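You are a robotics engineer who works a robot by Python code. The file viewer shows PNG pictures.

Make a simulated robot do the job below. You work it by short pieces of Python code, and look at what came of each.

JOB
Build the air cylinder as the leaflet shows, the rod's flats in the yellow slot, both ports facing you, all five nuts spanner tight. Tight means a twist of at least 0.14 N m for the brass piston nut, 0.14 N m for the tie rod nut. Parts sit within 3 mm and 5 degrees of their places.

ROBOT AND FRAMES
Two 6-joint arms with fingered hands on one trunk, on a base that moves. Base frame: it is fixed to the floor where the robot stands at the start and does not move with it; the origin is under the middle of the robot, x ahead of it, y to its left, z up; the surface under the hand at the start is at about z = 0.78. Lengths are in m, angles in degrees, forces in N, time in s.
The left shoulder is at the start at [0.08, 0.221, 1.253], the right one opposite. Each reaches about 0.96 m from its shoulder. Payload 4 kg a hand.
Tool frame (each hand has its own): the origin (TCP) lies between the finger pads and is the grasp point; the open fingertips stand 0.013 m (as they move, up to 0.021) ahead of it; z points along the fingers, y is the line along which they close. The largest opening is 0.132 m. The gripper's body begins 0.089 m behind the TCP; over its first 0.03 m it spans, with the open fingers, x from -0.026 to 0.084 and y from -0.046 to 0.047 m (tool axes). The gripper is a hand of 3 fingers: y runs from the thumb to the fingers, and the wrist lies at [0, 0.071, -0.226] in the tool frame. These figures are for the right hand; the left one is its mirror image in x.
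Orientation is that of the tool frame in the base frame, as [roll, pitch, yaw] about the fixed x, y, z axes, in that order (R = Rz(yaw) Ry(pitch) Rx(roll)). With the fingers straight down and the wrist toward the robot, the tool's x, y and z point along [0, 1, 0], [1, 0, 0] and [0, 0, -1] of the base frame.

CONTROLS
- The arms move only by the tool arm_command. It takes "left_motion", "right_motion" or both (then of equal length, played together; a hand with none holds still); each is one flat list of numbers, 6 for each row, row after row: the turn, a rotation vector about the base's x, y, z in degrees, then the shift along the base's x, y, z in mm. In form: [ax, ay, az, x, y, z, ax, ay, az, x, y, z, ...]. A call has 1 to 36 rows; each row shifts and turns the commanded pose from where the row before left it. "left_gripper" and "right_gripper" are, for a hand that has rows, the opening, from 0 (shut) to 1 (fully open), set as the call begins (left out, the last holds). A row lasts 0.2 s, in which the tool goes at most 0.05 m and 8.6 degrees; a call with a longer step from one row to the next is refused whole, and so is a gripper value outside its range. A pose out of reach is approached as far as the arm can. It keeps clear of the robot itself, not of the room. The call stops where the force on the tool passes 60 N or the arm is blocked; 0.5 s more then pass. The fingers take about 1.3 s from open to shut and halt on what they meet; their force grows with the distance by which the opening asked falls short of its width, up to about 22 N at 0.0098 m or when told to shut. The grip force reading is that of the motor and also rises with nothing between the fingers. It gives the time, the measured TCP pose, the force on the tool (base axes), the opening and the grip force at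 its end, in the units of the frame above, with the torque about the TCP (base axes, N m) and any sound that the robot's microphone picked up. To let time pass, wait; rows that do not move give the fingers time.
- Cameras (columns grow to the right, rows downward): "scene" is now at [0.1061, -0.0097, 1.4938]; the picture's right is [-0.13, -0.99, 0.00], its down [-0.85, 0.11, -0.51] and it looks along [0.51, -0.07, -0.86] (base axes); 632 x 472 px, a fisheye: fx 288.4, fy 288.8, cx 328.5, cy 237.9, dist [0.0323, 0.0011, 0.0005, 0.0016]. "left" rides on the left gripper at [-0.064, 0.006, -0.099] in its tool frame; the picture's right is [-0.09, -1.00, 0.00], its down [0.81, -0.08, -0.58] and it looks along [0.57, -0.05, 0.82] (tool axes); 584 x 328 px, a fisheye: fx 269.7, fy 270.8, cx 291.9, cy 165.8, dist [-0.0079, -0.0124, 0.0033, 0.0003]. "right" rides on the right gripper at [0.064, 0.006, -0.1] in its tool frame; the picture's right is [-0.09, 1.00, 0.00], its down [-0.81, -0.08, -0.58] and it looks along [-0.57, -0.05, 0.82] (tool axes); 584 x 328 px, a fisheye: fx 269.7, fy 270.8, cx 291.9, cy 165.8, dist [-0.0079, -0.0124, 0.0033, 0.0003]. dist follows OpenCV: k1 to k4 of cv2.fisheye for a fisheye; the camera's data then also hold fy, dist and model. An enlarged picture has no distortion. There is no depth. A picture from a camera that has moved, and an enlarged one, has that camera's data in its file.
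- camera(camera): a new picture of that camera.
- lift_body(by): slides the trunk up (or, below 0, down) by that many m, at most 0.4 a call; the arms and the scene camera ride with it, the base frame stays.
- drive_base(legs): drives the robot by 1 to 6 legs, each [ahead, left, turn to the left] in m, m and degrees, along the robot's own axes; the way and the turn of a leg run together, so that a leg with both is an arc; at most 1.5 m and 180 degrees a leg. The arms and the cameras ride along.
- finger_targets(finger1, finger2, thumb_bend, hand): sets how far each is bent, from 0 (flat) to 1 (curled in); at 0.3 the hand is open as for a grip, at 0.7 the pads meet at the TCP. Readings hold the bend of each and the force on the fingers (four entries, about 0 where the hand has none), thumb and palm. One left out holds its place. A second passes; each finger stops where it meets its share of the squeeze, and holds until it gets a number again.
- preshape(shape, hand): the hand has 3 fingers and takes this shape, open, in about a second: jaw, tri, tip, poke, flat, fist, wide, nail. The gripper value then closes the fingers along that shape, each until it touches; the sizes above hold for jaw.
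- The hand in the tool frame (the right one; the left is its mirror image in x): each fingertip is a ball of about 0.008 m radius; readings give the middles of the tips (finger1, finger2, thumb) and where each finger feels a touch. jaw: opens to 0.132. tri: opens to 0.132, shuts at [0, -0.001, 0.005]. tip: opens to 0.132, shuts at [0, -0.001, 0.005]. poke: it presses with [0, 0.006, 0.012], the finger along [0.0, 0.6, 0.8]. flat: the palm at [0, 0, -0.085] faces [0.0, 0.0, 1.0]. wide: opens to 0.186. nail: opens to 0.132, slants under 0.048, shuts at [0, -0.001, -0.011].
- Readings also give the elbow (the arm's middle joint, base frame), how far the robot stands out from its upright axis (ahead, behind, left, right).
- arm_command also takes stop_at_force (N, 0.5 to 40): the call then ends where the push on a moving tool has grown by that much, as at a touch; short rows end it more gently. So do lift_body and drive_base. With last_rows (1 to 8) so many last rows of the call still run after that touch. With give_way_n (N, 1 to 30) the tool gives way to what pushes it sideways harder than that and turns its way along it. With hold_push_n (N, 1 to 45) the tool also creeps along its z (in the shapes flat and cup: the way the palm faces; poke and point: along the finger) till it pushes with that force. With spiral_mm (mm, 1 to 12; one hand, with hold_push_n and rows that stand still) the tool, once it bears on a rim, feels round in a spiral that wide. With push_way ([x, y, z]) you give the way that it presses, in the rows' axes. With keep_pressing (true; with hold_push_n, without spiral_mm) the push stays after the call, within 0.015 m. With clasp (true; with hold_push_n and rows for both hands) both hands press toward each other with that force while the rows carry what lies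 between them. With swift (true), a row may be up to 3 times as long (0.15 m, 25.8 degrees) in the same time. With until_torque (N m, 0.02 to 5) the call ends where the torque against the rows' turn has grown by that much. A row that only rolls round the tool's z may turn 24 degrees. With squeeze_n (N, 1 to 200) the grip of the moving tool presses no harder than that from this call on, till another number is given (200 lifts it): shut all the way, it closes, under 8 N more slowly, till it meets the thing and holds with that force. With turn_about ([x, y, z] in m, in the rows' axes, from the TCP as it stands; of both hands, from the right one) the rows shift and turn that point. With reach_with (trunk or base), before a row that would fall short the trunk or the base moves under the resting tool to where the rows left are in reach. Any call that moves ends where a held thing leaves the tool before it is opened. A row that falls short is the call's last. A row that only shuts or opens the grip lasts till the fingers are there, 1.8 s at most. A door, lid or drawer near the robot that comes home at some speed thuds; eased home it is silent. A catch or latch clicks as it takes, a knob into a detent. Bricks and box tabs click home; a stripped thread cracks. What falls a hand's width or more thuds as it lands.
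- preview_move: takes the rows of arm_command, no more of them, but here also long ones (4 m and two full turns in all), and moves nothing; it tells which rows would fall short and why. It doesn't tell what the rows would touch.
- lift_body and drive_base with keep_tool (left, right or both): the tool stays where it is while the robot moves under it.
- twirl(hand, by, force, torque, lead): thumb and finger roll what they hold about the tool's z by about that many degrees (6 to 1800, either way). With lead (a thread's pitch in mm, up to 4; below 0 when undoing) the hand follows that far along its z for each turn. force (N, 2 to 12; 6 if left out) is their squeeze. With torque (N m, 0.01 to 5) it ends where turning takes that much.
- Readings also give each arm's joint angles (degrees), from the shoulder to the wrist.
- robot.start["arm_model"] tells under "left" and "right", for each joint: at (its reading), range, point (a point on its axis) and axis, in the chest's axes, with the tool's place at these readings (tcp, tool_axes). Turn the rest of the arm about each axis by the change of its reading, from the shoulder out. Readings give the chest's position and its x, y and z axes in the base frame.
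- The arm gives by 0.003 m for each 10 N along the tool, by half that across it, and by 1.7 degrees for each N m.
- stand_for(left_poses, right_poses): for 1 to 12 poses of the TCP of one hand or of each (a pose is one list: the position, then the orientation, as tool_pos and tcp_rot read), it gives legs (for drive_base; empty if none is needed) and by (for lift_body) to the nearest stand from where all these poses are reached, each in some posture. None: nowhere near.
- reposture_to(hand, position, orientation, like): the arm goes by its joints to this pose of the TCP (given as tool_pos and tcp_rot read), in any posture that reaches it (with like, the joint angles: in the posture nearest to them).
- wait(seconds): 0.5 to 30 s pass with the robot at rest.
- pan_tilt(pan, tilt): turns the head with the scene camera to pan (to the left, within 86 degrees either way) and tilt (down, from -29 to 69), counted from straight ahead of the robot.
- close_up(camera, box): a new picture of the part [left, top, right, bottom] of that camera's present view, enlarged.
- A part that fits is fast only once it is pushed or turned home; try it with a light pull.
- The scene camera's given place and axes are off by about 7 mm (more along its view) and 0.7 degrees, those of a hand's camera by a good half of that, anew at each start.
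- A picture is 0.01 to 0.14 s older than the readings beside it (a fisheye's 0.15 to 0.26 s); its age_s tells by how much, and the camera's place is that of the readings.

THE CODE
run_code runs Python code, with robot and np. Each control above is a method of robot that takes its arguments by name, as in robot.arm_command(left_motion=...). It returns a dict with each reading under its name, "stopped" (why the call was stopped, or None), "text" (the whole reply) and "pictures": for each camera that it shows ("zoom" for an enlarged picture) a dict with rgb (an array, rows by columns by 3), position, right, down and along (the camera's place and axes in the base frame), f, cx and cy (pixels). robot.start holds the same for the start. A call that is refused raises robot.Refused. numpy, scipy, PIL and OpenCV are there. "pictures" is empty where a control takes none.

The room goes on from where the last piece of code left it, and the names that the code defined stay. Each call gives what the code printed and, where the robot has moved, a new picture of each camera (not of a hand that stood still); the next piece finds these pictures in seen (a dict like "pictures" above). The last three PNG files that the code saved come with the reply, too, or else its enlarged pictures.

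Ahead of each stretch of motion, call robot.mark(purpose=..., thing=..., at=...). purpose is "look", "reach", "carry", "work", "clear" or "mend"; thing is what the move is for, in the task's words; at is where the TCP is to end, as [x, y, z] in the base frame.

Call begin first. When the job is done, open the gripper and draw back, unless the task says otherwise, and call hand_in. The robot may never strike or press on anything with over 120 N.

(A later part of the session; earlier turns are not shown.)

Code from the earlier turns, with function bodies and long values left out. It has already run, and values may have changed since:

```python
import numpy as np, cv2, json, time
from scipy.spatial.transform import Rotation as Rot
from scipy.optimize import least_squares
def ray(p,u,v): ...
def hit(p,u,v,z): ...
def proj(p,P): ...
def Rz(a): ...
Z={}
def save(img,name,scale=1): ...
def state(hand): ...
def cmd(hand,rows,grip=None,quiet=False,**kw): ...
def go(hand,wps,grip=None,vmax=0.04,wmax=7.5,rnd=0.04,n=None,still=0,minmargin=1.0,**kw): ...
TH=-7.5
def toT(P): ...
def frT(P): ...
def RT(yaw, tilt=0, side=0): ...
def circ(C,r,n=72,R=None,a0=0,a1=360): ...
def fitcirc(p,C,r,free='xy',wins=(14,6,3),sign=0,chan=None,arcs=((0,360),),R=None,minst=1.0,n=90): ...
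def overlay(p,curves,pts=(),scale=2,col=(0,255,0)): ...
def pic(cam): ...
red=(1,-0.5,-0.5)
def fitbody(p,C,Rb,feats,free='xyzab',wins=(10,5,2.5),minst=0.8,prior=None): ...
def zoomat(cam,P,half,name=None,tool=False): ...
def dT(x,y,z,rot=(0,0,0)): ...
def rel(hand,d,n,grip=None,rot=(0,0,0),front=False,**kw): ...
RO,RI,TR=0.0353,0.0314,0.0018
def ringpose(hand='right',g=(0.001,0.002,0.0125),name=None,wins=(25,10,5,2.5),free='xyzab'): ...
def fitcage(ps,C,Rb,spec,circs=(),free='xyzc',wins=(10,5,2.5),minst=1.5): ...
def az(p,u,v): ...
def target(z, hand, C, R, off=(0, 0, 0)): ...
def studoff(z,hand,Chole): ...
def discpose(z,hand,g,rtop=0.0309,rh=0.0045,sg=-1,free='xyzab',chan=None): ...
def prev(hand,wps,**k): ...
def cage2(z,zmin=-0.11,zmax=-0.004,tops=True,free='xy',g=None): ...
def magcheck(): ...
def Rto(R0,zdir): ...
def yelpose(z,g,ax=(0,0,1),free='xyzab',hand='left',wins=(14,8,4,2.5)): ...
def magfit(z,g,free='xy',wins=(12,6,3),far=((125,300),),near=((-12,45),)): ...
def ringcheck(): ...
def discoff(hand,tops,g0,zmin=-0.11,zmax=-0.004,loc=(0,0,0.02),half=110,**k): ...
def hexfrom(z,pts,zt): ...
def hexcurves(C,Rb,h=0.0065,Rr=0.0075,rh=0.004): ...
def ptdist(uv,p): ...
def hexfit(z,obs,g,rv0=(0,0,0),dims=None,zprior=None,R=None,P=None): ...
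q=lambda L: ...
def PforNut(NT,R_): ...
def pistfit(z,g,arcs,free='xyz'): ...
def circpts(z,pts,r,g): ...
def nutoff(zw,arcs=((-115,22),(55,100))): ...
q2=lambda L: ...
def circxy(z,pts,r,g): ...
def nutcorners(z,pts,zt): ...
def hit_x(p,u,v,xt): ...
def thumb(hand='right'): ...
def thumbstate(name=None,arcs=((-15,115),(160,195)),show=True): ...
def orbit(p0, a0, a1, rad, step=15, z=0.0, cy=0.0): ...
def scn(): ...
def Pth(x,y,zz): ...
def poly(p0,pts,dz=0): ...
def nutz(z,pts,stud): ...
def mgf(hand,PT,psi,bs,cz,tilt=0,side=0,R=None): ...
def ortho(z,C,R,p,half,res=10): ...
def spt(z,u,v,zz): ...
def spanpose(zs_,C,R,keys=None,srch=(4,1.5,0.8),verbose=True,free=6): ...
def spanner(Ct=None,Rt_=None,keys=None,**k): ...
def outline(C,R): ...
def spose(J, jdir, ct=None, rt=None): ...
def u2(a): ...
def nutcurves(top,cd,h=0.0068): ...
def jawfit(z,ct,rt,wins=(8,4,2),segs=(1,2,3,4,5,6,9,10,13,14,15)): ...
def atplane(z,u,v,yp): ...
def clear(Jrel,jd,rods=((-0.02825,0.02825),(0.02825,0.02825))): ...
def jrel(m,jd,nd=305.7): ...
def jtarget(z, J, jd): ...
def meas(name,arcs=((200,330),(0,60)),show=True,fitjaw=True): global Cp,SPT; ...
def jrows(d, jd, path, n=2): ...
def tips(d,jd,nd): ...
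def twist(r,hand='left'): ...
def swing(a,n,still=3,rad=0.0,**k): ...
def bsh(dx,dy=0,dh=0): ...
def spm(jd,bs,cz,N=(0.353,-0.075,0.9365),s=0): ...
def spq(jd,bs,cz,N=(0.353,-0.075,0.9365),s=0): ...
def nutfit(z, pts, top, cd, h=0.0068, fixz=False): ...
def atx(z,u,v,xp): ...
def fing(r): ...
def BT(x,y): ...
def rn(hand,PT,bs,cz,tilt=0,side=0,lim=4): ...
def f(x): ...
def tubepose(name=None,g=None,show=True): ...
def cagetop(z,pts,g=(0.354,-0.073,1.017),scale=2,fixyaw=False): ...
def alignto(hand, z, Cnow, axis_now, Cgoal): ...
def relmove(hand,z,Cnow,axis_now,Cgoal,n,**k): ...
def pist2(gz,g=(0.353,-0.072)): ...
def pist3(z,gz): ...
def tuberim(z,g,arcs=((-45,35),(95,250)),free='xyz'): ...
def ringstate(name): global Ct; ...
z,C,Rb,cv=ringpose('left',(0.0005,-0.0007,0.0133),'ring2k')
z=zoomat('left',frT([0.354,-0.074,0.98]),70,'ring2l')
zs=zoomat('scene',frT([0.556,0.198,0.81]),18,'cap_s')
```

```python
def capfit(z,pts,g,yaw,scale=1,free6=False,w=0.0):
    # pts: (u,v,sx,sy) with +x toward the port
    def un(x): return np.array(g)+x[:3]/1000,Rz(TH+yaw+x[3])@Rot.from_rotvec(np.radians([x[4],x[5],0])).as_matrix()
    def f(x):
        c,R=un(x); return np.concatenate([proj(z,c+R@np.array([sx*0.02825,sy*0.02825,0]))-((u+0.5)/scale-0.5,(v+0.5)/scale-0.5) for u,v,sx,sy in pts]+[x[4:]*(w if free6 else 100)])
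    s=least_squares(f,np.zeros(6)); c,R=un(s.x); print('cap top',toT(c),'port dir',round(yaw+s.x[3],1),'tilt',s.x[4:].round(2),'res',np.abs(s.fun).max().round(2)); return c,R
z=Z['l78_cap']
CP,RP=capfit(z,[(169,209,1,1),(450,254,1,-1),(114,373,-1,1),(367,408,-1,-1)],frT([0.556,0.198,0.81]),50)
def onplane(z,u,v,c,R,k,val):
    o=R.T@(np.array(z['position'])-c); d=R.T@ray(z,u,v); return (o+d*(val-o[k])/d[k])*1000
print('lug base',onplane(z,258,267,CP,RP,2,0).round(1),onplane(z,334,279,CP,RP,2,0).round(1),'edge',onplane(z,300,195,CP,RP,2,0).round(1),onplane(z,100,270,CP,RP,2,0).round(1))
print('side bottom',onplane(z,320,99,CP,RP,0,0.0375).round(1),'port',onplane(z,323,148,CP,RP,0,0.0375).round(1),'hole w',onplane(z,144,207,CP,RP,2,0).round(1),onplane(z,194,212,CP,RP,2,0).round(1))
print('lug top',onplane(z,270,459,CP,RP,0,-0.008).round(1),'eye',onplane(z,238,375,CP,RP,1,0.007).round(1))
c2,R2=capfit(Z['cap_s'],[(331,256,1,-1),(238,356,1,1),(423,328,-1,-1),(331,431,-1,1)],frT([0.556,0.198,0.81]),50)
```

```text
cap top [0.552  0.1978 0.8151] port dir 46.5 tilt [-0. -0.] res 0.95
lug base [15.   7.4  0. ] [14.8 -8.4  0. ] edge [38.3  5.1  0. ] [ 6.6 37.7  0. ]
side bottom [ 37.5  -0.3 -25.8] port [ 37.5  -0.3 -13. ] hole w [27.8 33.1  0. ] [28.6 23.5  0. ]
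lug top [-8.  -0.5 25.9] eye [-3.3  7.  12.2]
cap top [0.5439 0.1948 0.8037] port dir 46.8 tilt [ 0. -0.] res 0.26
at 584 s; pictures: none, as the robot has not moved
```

```python
wl=[(frT([0.40,0.02,1.04]),RT(175)),(frT([0.50,0.16,0.90]),RT(130)),(frT([0.552,0.198,0.865]),RT(46.6))]
print(prev('left',wl,vmax=0.04,wmax=8.4))
robot.mark(purpose="reach",thing="rear cap",at=frT([0.552,0.198,0.806]).tolist())
r=go('left',wl,grip=0.76,vmax=0.04,wmax=8.4)
z=zoomat('left',frT([0.552,0.198,0.812]),100,'cap1'); save(z,'a.png',2)
```

```text
((np.float64(-5.0), np.float64(12.8), array([   0.,   16.,    0.,   58.,  -27., -104.,  -44.])), 19, 'left hand would fall short: row 7, 8, 9, 10, 11, 12, 13, 14, 15, 16, 17, 18 (row 7: joint 5 at its end (1 is at the shoulder); short by 0.026 m and 5.0 degrees; another p')
Traceback (most recent call last):
  File "code308", line 4, in <module>
    r=go('left',wl,grip=0.76,vmax=0.04,wmax=8.4)
  File "code15", line 76, in go
    if m<minmargin or j>40: raise RuntimeError('path check %s %s %s'%(m,j,q))
                            ^^^^^^^^^^^^^^^^^^^^^^^^^^^^^^^^^^^^^^^^^^^^^^^^^
RuntimeError: path check -5.0 12.8 [   0.   16.    0.   58.  -27. -104.  -44.]
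at 584 s; pictures: scene
```

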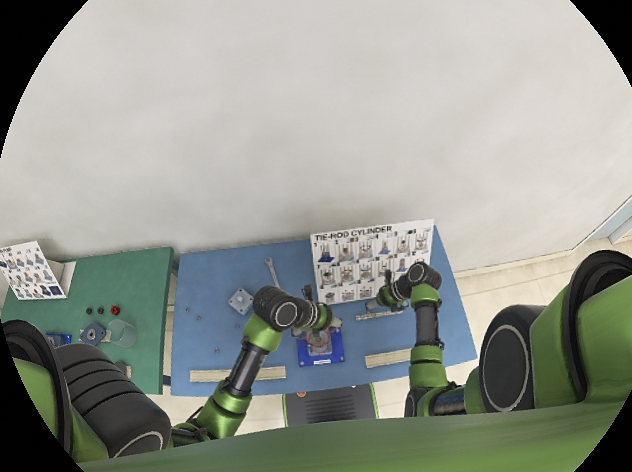

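```python
wl=[(frT([0.40,0.02,1.04]),RT(180)),(frT([0.535,0.185,0.885]),RT(160)),(frT([0.552,0.198,0.858]),RT(115)),(frT([0.552,0.198,0.852]),RT(46.6))]
o=prev('left',wl,vmax=0.04,wmax=8.4); print(o)
if o[0][0]>1.5:
    r=go('left',wl,grip=0.76,vmax=0.04,wmax=8.4)
    z=zoomat('left',frT([0.552,0.198,0.812]),100,'cap1'); save(z,'a.png',2)
```

```text
((np.float64(4.9), np.float64(10.5), array([   0.,   17.,    0.,   54.,  -27., -101.,  -42.])), 24, 'every row is in reach')
t 589.5 stopped: None | left pos [0.5731, 0.1249, 0.8536] rot [179.8, 0.0, 39.1] F [0.0, -0.8, -0.3] M [-0.01, -0.05, 0.0] open 0.1009 grip 0.0 ff [0.1, 0.0, 0.0, 0.0, 0.0, 0.0] q [0.6, 15.7, 0.0, 57.0, -27.0, -102.1, -42.7]
   > left joints allow a turn about the tool's z of: [120.0, -220.0]
   > stops so far: 1
at 590 s; pictures: scene, left, a.png
```

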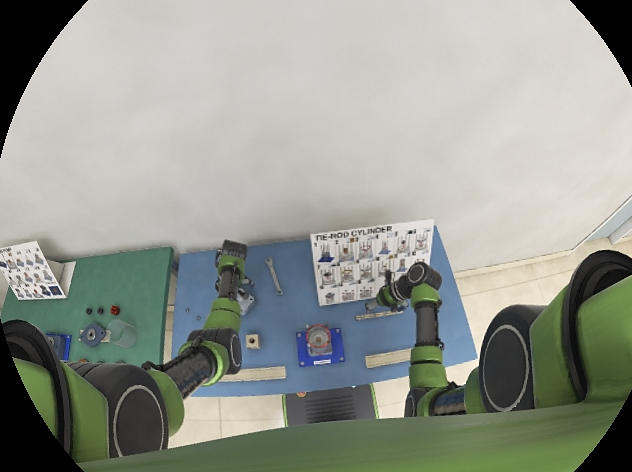

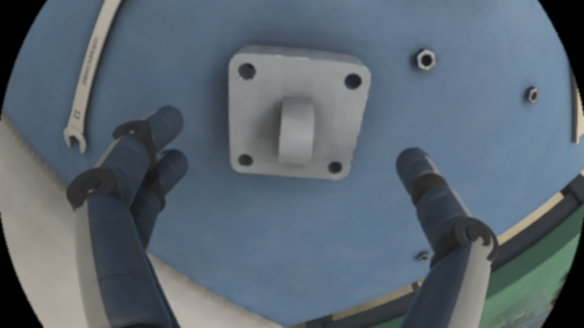

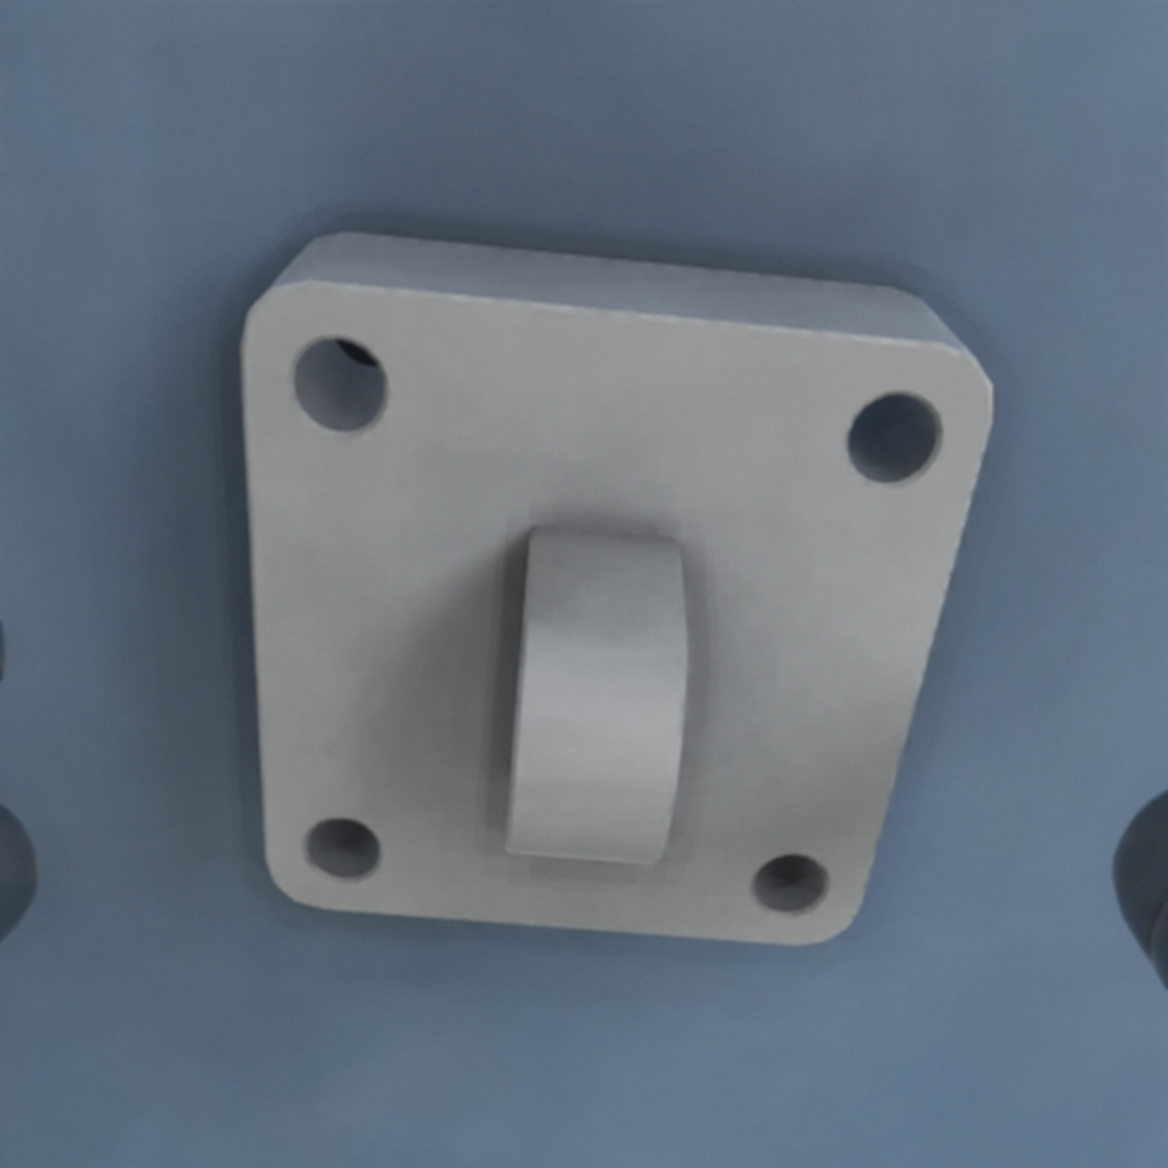

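```python
CP,RP=capfit(z,[(341,384,-1,-1),(894,437,-1,1),(343,849,1,-1),(790,883,1,1)],frT([0.552,0.198,0.812]),46.6,scale=2)
def capauto(z,C,R,free='xyzc',wins=(8,4,2),rh=0.0046,holes=((1,1),(1,-1),(-1,1),(-1,-1))):
    feats=[dict(z=0,r=rh,xy=(sx*0.02825,sy*0.02825),sign=1,chan=(0.4,0.4,0.2),n=40) for sx,sy in holes]
    C,R,i,cv=fitbody(z,C,R,feats,free=free,wins=wins); print('cap',toT(C),'dir',np.degrees(np.arctan2(*toT(R[:,0])[1::-1])).round(2),'up',toT(R[:,2]).round(4),i); return C,R,cv
CP,RP,cv=capauto(z,CP,RP)
p=pic('left')
for uv in [(426,60),(533,96),(423,258)]: print('nut',toT(hit(p,*uv,0.7872)))
pd=np.degrees(np.arctan2(*toT(RP[:,0])[1::-1])); Rg=RT(pd); Pg=target(z,'left',CP,Rg,(0,-0.0005,-0.007)); print(toT(Pg))
r=go('left',[(Pg,Rg)],vmax=0.012,stop_at_force=4)
z=zoomat('left',[0,0,-0.005],125,'cap2',tool=True); CP,RP,cv=capauto(z,CP,RP,wins=(16,8,4,2)); P,R=z['tool']; print('in tool',(R.T@(CP-P)*1000).round(1)); save(overlay(z,cv,scale=1),'a.png')
```

```text
cap top [0.5522 0.2    0.8142] port dir 46.7 tilt [-0.  0.] res 0.47
cap [0.5523 0.2001 0.8141] dir 46.72 up [-0.  0.  1.] {'med': 0.25, 'n': 157, 'inl': 149}
nut [0.4617 0.2242 0.7872]
nut [0.3727 0.307  0.7872]
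nut [0.543  0.4341 0.7872]
[0.5518 0.2004 0.8068]
t 591.9 stopped: None | left pos [0.5735, 0.1254, 0.8055] rot [-179.9, -0.2, 39.1] F [0.0, 0.2, 0.2] M [-0.04, 0.01, 0.02] open 0.1009 grip 0.1 ff [0.0, 0.0, 0.0, 0.1, 0.0, 0.1] q [0.5, 22.0, 0.0, 38.3, -26.7, -91.2, -36.9]
   > left joints allow a turn about the tool's z of: [120.0, -220.0]
   > stops so far: 1
cap [0.5533 0.2008 0.8126] dir 46.49 up [-0.  0.  1.] {'med': 0.28, 'n': 155, 'inl': 149}
in tool [ 0.8 -1.5 -5.2]
at 592 s; pictures: scene, left, a.png
```

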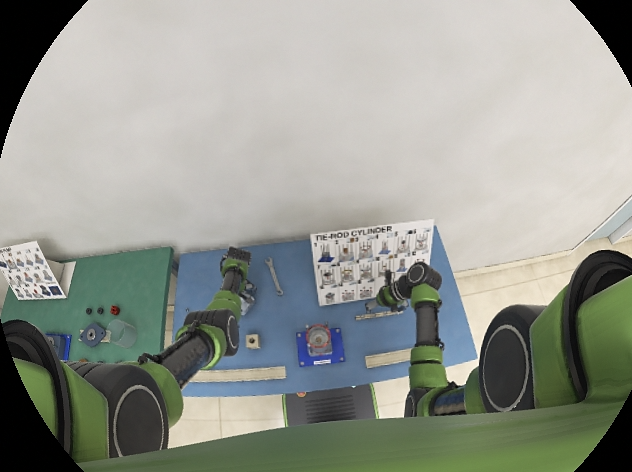

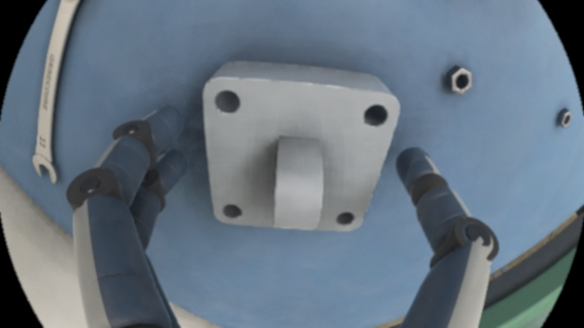

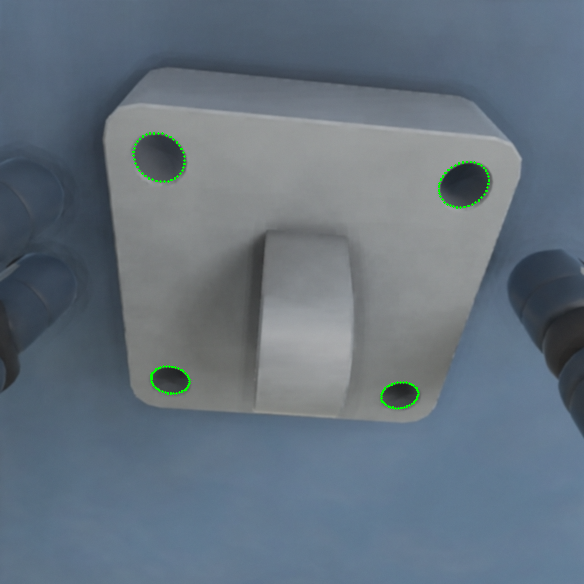

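```python
r=cmd('left',[0.0]*6,grip=0.3,squeeze_n=20); print(r['left_fingertips'])
robot.mark(purpose="carry",thing="rear cap",at=frT([0.355,-0.075,0.998]).tolist())
P0,R0=state('left')
wl=[(P0+[0,0,0.035],R0),(frT([0.552,0.198,0.852]),RT(110)),(frT([0.525,0.175,0.885]),RT(162)),(frT([0.42,0.04,1.07]),RT(180)),(frT([0.355,-0.075,1.066]),RT(180))]
o=prev('left',wl,vmax=0.032,wmax=7.5,rnd=0.025); print(o)
if o[0][0]>1.5:
    r=go('left',wl,vmax=0.032,wmax=7.5,rnd=0.025)
    z=zoomat('left',[0,0,0.01],125,'cap3',tool=True); P,R=z['tool']
    CP,RP,cv=capauto(z,P+R@np.array([0.0008,-0.0005,-0.0052]),R@np.diag([1,-1,-1.]),free='xyzabc',wins=(12,6,3,2)); print('in tool',(R.T@(CP-P)*1000).round(1)); save(overlay(z,cv,scale=2),'a.png')
```

```text
t 593.4 stopped: None | left pos [0.5732, 0.1256, 0.805] rot [180.0, -0.2, 39.1] F [-0.3, -0.3, 1.3] M [-0.04, -0.05, -0.01] open 0.0693 grip 19.6 ff [9.9, 10.2, 0.1, 0.0, 20.8, 0.0] q [0.5, 21.9, 0.0, 38.3, -26.6, -91.1, -36.9]
   > left_mean force: [0.12, 0.23, -0.31]
   > left_touch: [[-0.0118, 0.0371, 0.0046], [0.0126, 0.0367, 0.0044], [-0.0004, -0.0393, 0.0043]]
   > right_mean force: [-0.05, 0.03, -0.24]
   > left joints allow a turn about the tool's z of: [120.0, -220.0]
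   > stops so far: 1
[[-0.0119, 0.0432, 0.0052], [0.0123, 0.0427, 0.0053], [-0.0003, -0.045, 0.0033]]
((np.float64(4.9), np.float64(8.3), array([-36., -17.,   0., 129.,  32., -87., 131.])), 29, 'every row is in reach')
t 599.7 stopped: None | left pos [0.3418, -0.1215, 1.0674] rot [-179.8, -0.1, 172.8] F [0.5, -0.4, -3.9] M [0.06, -0.01, 0.01] open 0.0692 grip 20.3 ff [9.8, 10.5, 0.0, 0.1, 20.3, 0.1] q [-36.0, -17.7, 0.0, 129.7, 31.4, -86.2, 131.4]
   > left_touch: [[-0.0113, 0.0366, 0.0053], [0.0118, 0.0372, 0.005], [-0.0002, -0.0388, 0.0045]]
   > left joints allow a turn about the tool's z of: [40.0, -30.0]
   > stops so far: 1
cap [ 0.3519 -0.077   1.0756] dir -179.68 up [-0.0163  0.0044  0.9999] {'med': 0.31, 'n': 158, 'inl': 147}
in tool [ 1.  -0.7 -7. ]
at 600 s; pictures: scene, left, a.png
```

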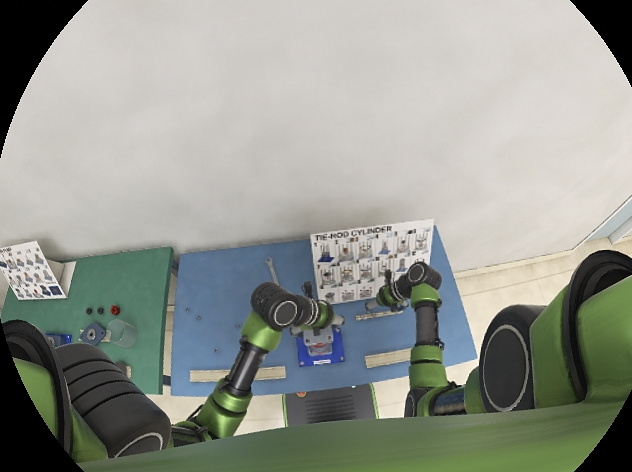

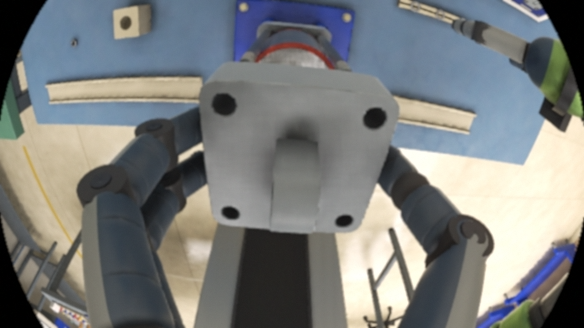

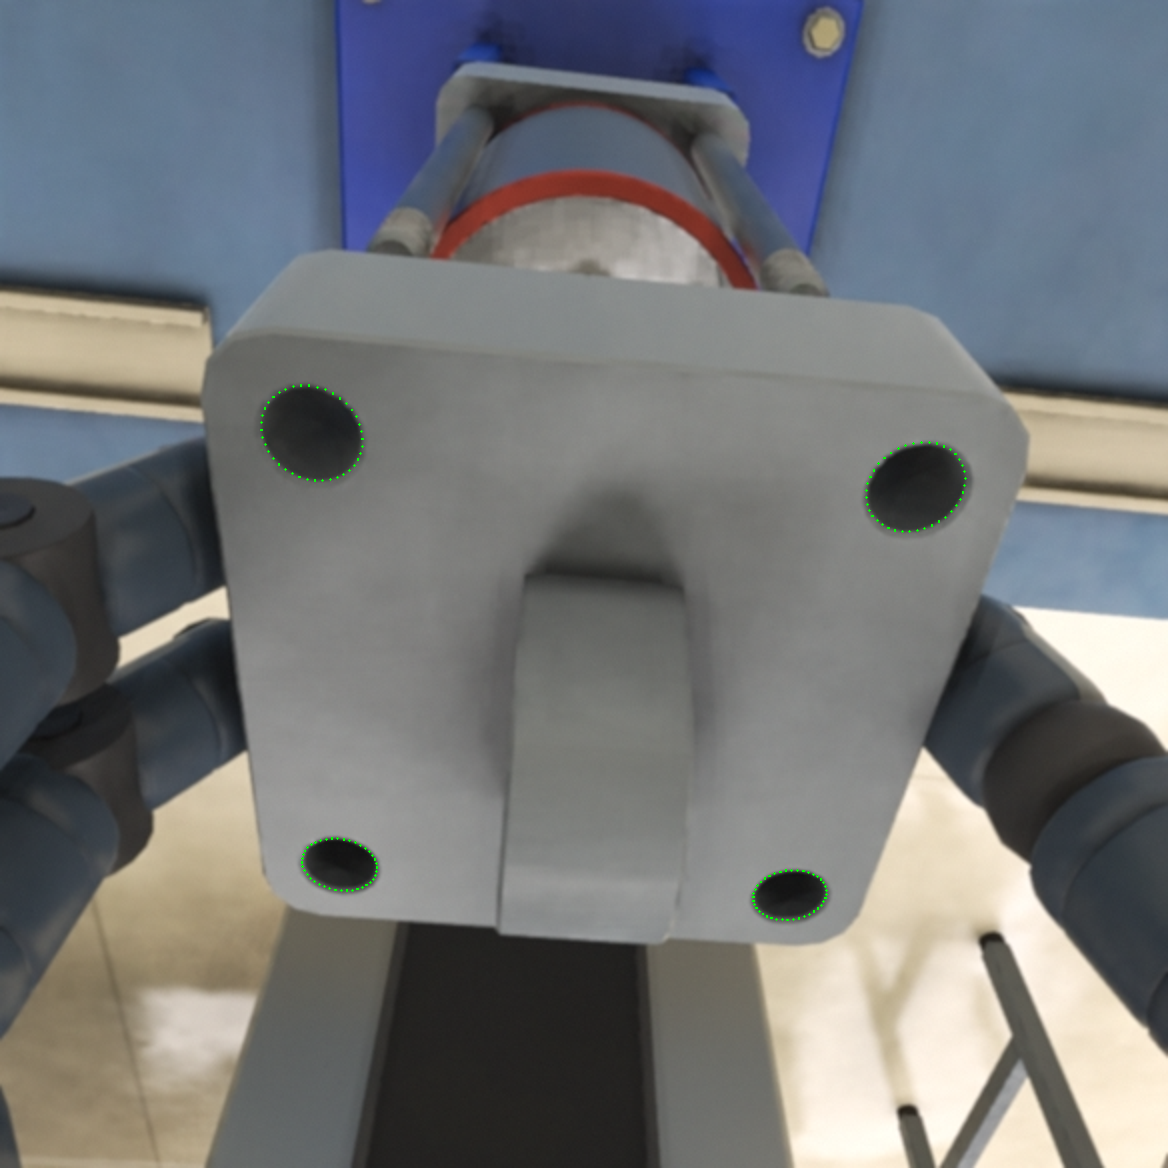

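```python
def cagefar(name=None,zmax=-0.006,g=None):
    zc=zoomat('left',frT([0.375,-0.075,0.975]),62,name); best=None
    spec=[(1,1,-0.125,zmax,(1,-1)),(1,-1,-0.125,zmax,(1,-1))]
    g=frT([0.3535,-0.075,1.0177]) if g is None else g
    for dx in (-0.003,0,0.003):
        for dy in (-0.003,0,0.003):
            c,R,i,cv=fitcage([zc],g+frT([dx,dy,0]),Rz(TH-0.35),spec,[],free='xy',wins=(10,5,2.5))
            if best is None or i['inl']>best[0]['inl']: best=(i,c,cv)
    c,R,i,cv=fitcage([zc],best[1],Rz(TH-0.35),spec,[],free='xyc',wins=(3,2)); yaw=np.degrees(np.arctan2(*toT(R[:,0])[1::-1])); print('cage',toT(c),round(yaw,2),i)
    return zc,c,yaw,cv
zc,Cc,yw,cv=cagefar('cap3c')
Cr,_,i=fitcirc(zc,Cc-[0,0,0.040],RI,'xy',wins=(8,4,2),arcs=((-55,40),),sign=1,chan=red,n=200); print('ring',toT(Cr),i)
save(overlay(zc,cv+[circ(Cr,RI,100)],scale=2),'a.png')
print('cap - cage',toT(CP-Cc)*1000)
```

```text
cage [ 0.3533 -0.076   1.0177] 0.18 {'med': 0.28, 'n': 48, 'inl': 41, 'rr': 0.004}
ring [ 0.3536 -0.076   0.9777] {'rms': 0.25, 'n': 52, 'inl': 50}
cap - cage [-1.4844 -0.9298 57.867 ]
at 600 s; pictures: a.png
```

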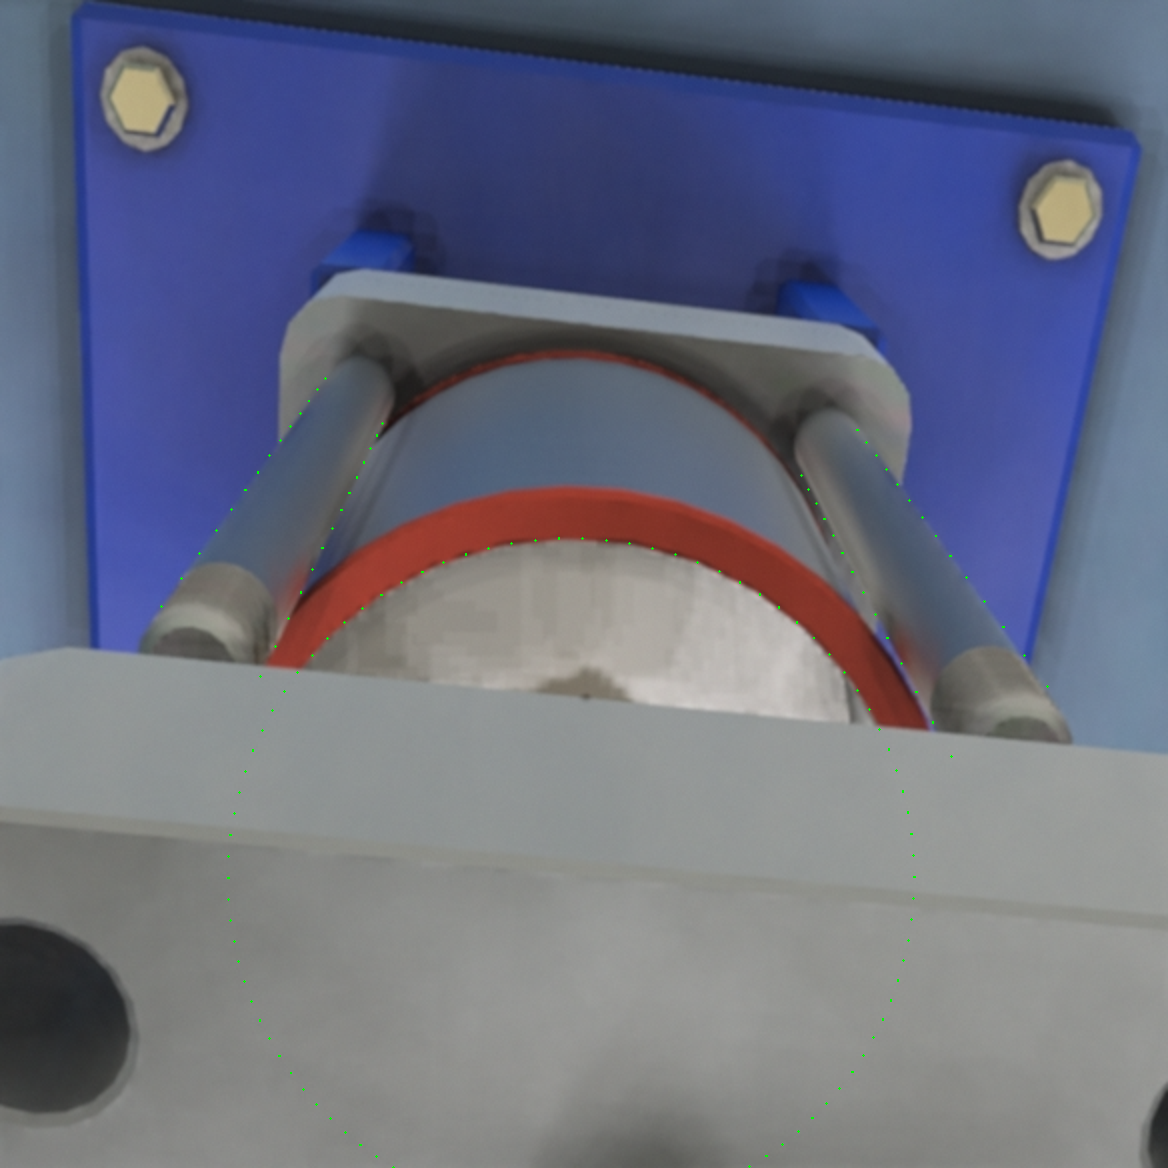

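```python
def capmove(z,CP,RP,goal,yaw,n,**k):
    Pc,Rc=z['tool']; W=Rz(TH+180+yaw)@RP.T; P1=np.array(goal)-W@(CP-Pc)
    return rel('left',P1-Pc,n,rot=Rot.from_matrix(W).as_rotvec(degrees=True),front=True,**k)
def capstate(name,**k):
    z=zoomat('left',[0,0,0.01],125,name,tool=True); P,R=z['tool']
    CP,RP,cv=capauto(z,P+R@CT[0],R@CT[1],free='xyzabc',wins=(8,4,2),**k); save(overlay(z,cv,scale=2),'b.png'); return z,CP,RP
P,R=z['tool']; CT=(R.T@(CP-P),R.T@RP)
r=capmove(z,CP,RP,Cc+[0,0,0.030],-0.2,8,stop_at_force=4)
z,CP,RP=capstate('cap4')
zc,Cc,yw,cv=cagefar('cap4c',zmax=-0.03)
Cr,_,i=fitcirc(zc,Cc-[0,0,0.040-0.0],RO,'xy',wins=(6,3,2),arcs=((-35,25),),sign=-1,chan=red,n=200); print('ring',toT(Cr),i)
save(overlay(zc,cv,scale=2),'a.png'); print('cap - cage',toT(CP-Cc)*1000)
```

```text
t 601.8 stopped: None | left pos [0.3444, -0.1216, 1.0384] rot [-179.9, -0.6, 172.2] F [0.2, 0.3, -4.0] M [-0.02, 0.04, -0.04] open 0.0692 grip 20.1 ff [9.9, 10.5, 0.0, 0.0, 20.3, 0.0] q [-35.3, -18.1, 0.0, 125.3, 32.5, -83.2, 128.2]
   > left_touch: [[-0.0119, 0.0372, 0.0057], [0.012, 0.0371, 0.0059], [0.0004, -0.0388, 0.0035]]
   > left joints allow a turn about the tool's z of: [50.0, -30.0]
   > stops so far: 1
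cap [ 0.3536 -0.0769  1.0466] dir 179.69 up [-0.0051  0.0047  1.    ] {'med': 0.3, 'n': 157, 'inl': 145}
cage [ 0.3539 -0.0747  1.0177] 0.14 {'med': 0.4, 'n': 51, 'inl': 43, 'rr': 0.004}
ring [ 0.3547 -0.0746  0.9777] {'rms': 0.27, 'n': 33, 'inl': 33}
cap - cage [-0.2442 -2.2564 28.8521]
at 602 s; pictures: scene, left, b.png, a.png
```

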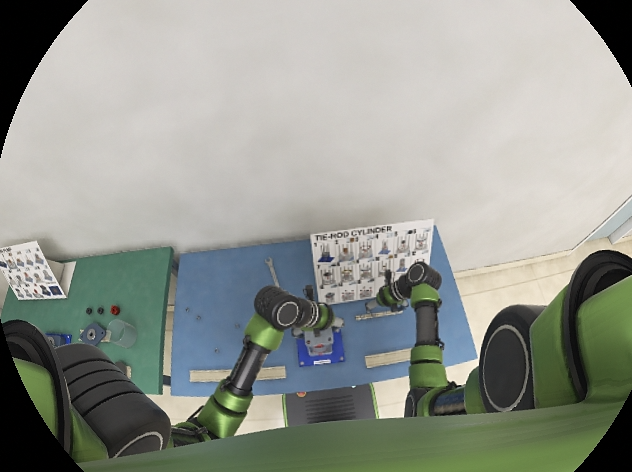

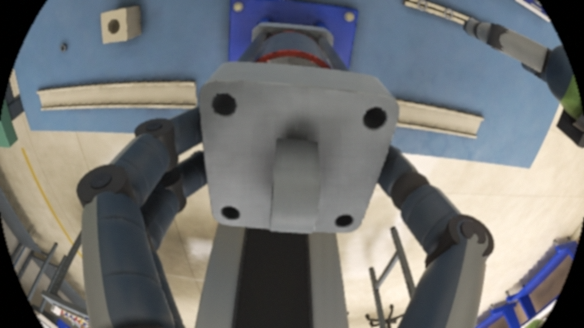

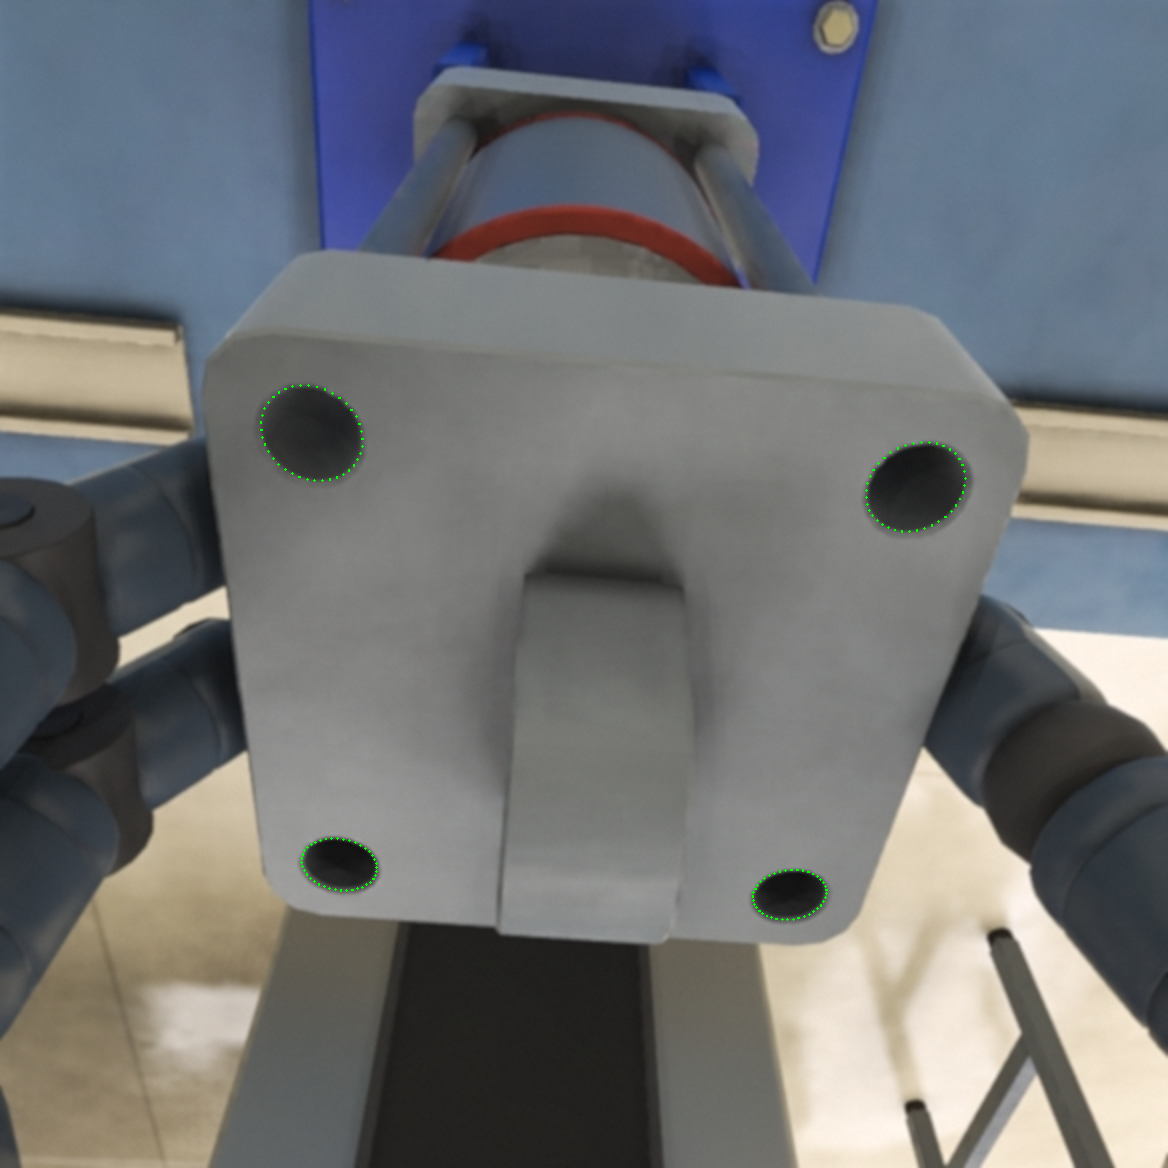

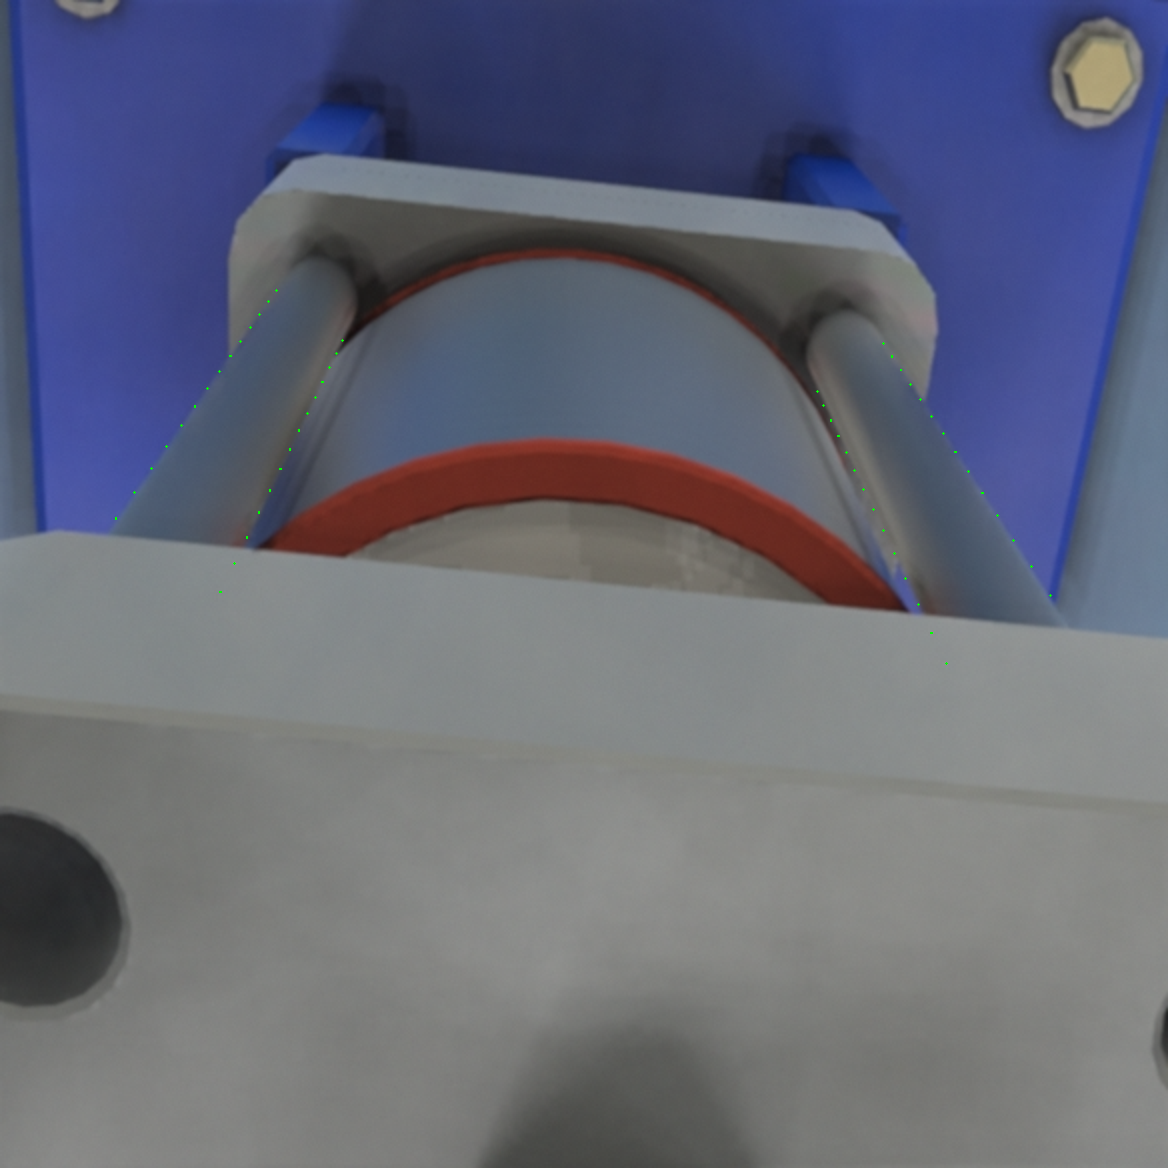

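```python
r=cmd('left',dT(0.12,0.55,0)*4)
z,CP,RP=capstate('cap5')
zc,Cc,yw,cv=cagefar('cap5c',zmax=-0.035,g=Cc)
Cr,_,i=fitcirc(zc,Cc-[0,0,0.040],RI,'xy',wins=(6,3,2),arcs=((-25,15),),sign=1,chan=red,n=300); print('ring',toT(Cr),i)
print('cap - cage',toT(CP-Cc)*1000); save(overlay(zc,cv,scale=1),'a.png')
```

```text
t 602.7 stopped: None | left pos [0.3453, -0.12, 1.0398] rot [-179.8, -0.6, 172.2] F [0.6, 0.3, -5.2] M [0.01, 0.02, -0.03] open 0.0692 grip 20.3 ff [9.9, 10.5, 0.0, 0.0, 20.3, 0.0] q [-34.9, -18.2, 0.0, 125.3, 32.7, -83.3, 127.9]
   > left_touch: [[-0.0118, 0.0371, 0.0052], [0.012, 0.0369, 0.0053], [-0.0002, -0.0387, 0.0045]]
   > left joints allow a turn about the tool's z of: [50.0, -30.0]
   > stops so far: 1
cap [ 0.3539 -0.0751  1.0481] dir 179.79 up [-0.0059  0.0044  1.    ] {'med': 0.31, 'n': 157, 'inl': 145}
cage [ 0.3539 -0.0735  1.0177] -0.07 {'med': 0.38, 'n': 49, 'inl': 44, 'rr': 0.004}
ring [ 0.3538 -0.0736  0.9777] {'rms': 0.3, 'n': 32, 'inl': 29}
cap - cage [ 0.0462 -1.6252 30.3506]
at 603 s; pictures: scene, b.png, a.png
```

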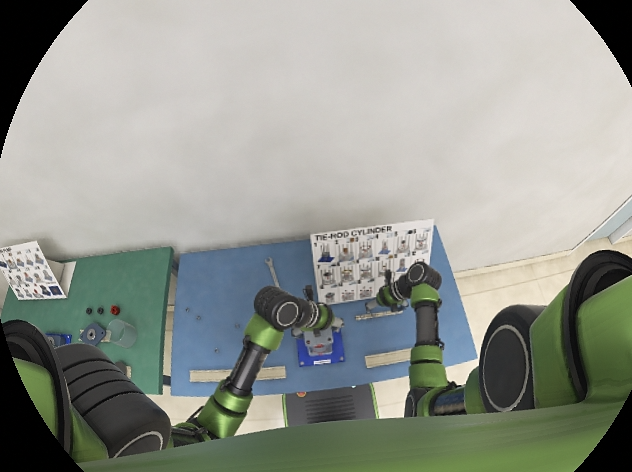

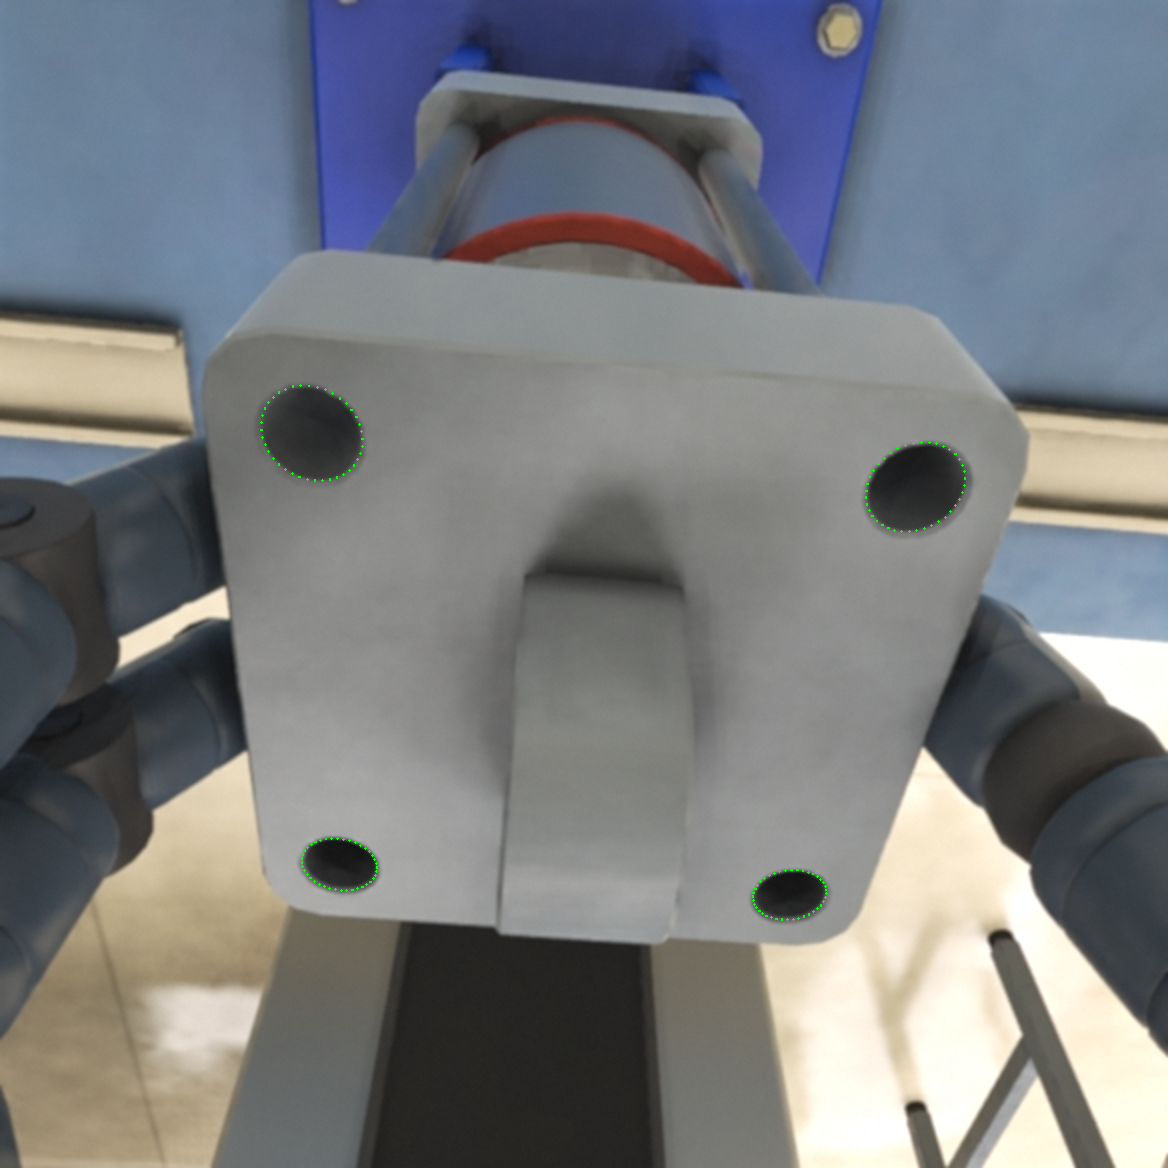

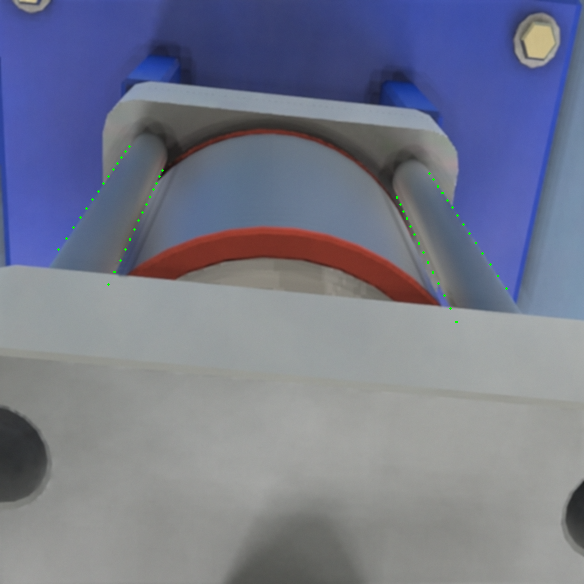

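```python
robot.mark(purpose="work",thing="rear cap onto the tie rods",at=frT([0.355,-0.075,0.998]).tolist())
r=cmd('left',dT(0,0.45,-0.3)*3+dT(0,0,-1.2)*8,stop_at_force=4)
z,CP,RP=capstate('cap6')
zc,Cc,yw,cv=cagefar('cap6c',zmax=-0.04,g=Cc); print('cap - cage',toT(CP-Cc)*1000); save(overlay(zc,cv,scale=1),'a.png')
```

```text
t 605.0 stopped: stopped in row 9 (left hand): the force on the tool changed by as much as was asked; the commanded pose now lies on the row's line, as far along as the tool got | left pos [0.3446, -0.1197, 1.0339] rot [-179.9, -0.6, 172.2] F [-0.5, 0.2, -4.1] M [-0.01, 0.02, 0.02] open 0.0692 grip 20.1 ff [10.0, 10.8, 0.0, 0.0, 20.9, 0.1] q [-34.6, -18.5, 0.0, 124.8, 32.9, -82.7, 127.2]
   > left_touch: [[-0.0124, 0.0367, 0.0052], [0.0128, 0.0374, 0.0044], [-0.0006, -0.0388, 0.0032]]
   > left joints allow a turn about the tool's z of: [50.0, -30.0]
   > stops so far: 1
   > stopped in row 9 (left hand): the force on the tool changed by as much as was asked; the commanded pose now lies on the row's line, as far along as the tool got
cap [ 0.3547 -0.0727  1.0424] dir 179.69 up [-0.0053  0.0012  1.    ] {'med': 0.29, 'n': 157, 'inl': 146}
cage [ 0.3545 -0.0736  1.0177] 0.12 {'med': 0.36, 'n': 51, 'inl': 49, 'rr': 0.004}
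cap - cage [ 0.137   0.9299 24.7122]
at 605 s; pictures: scene, left, b.png, a.png
```

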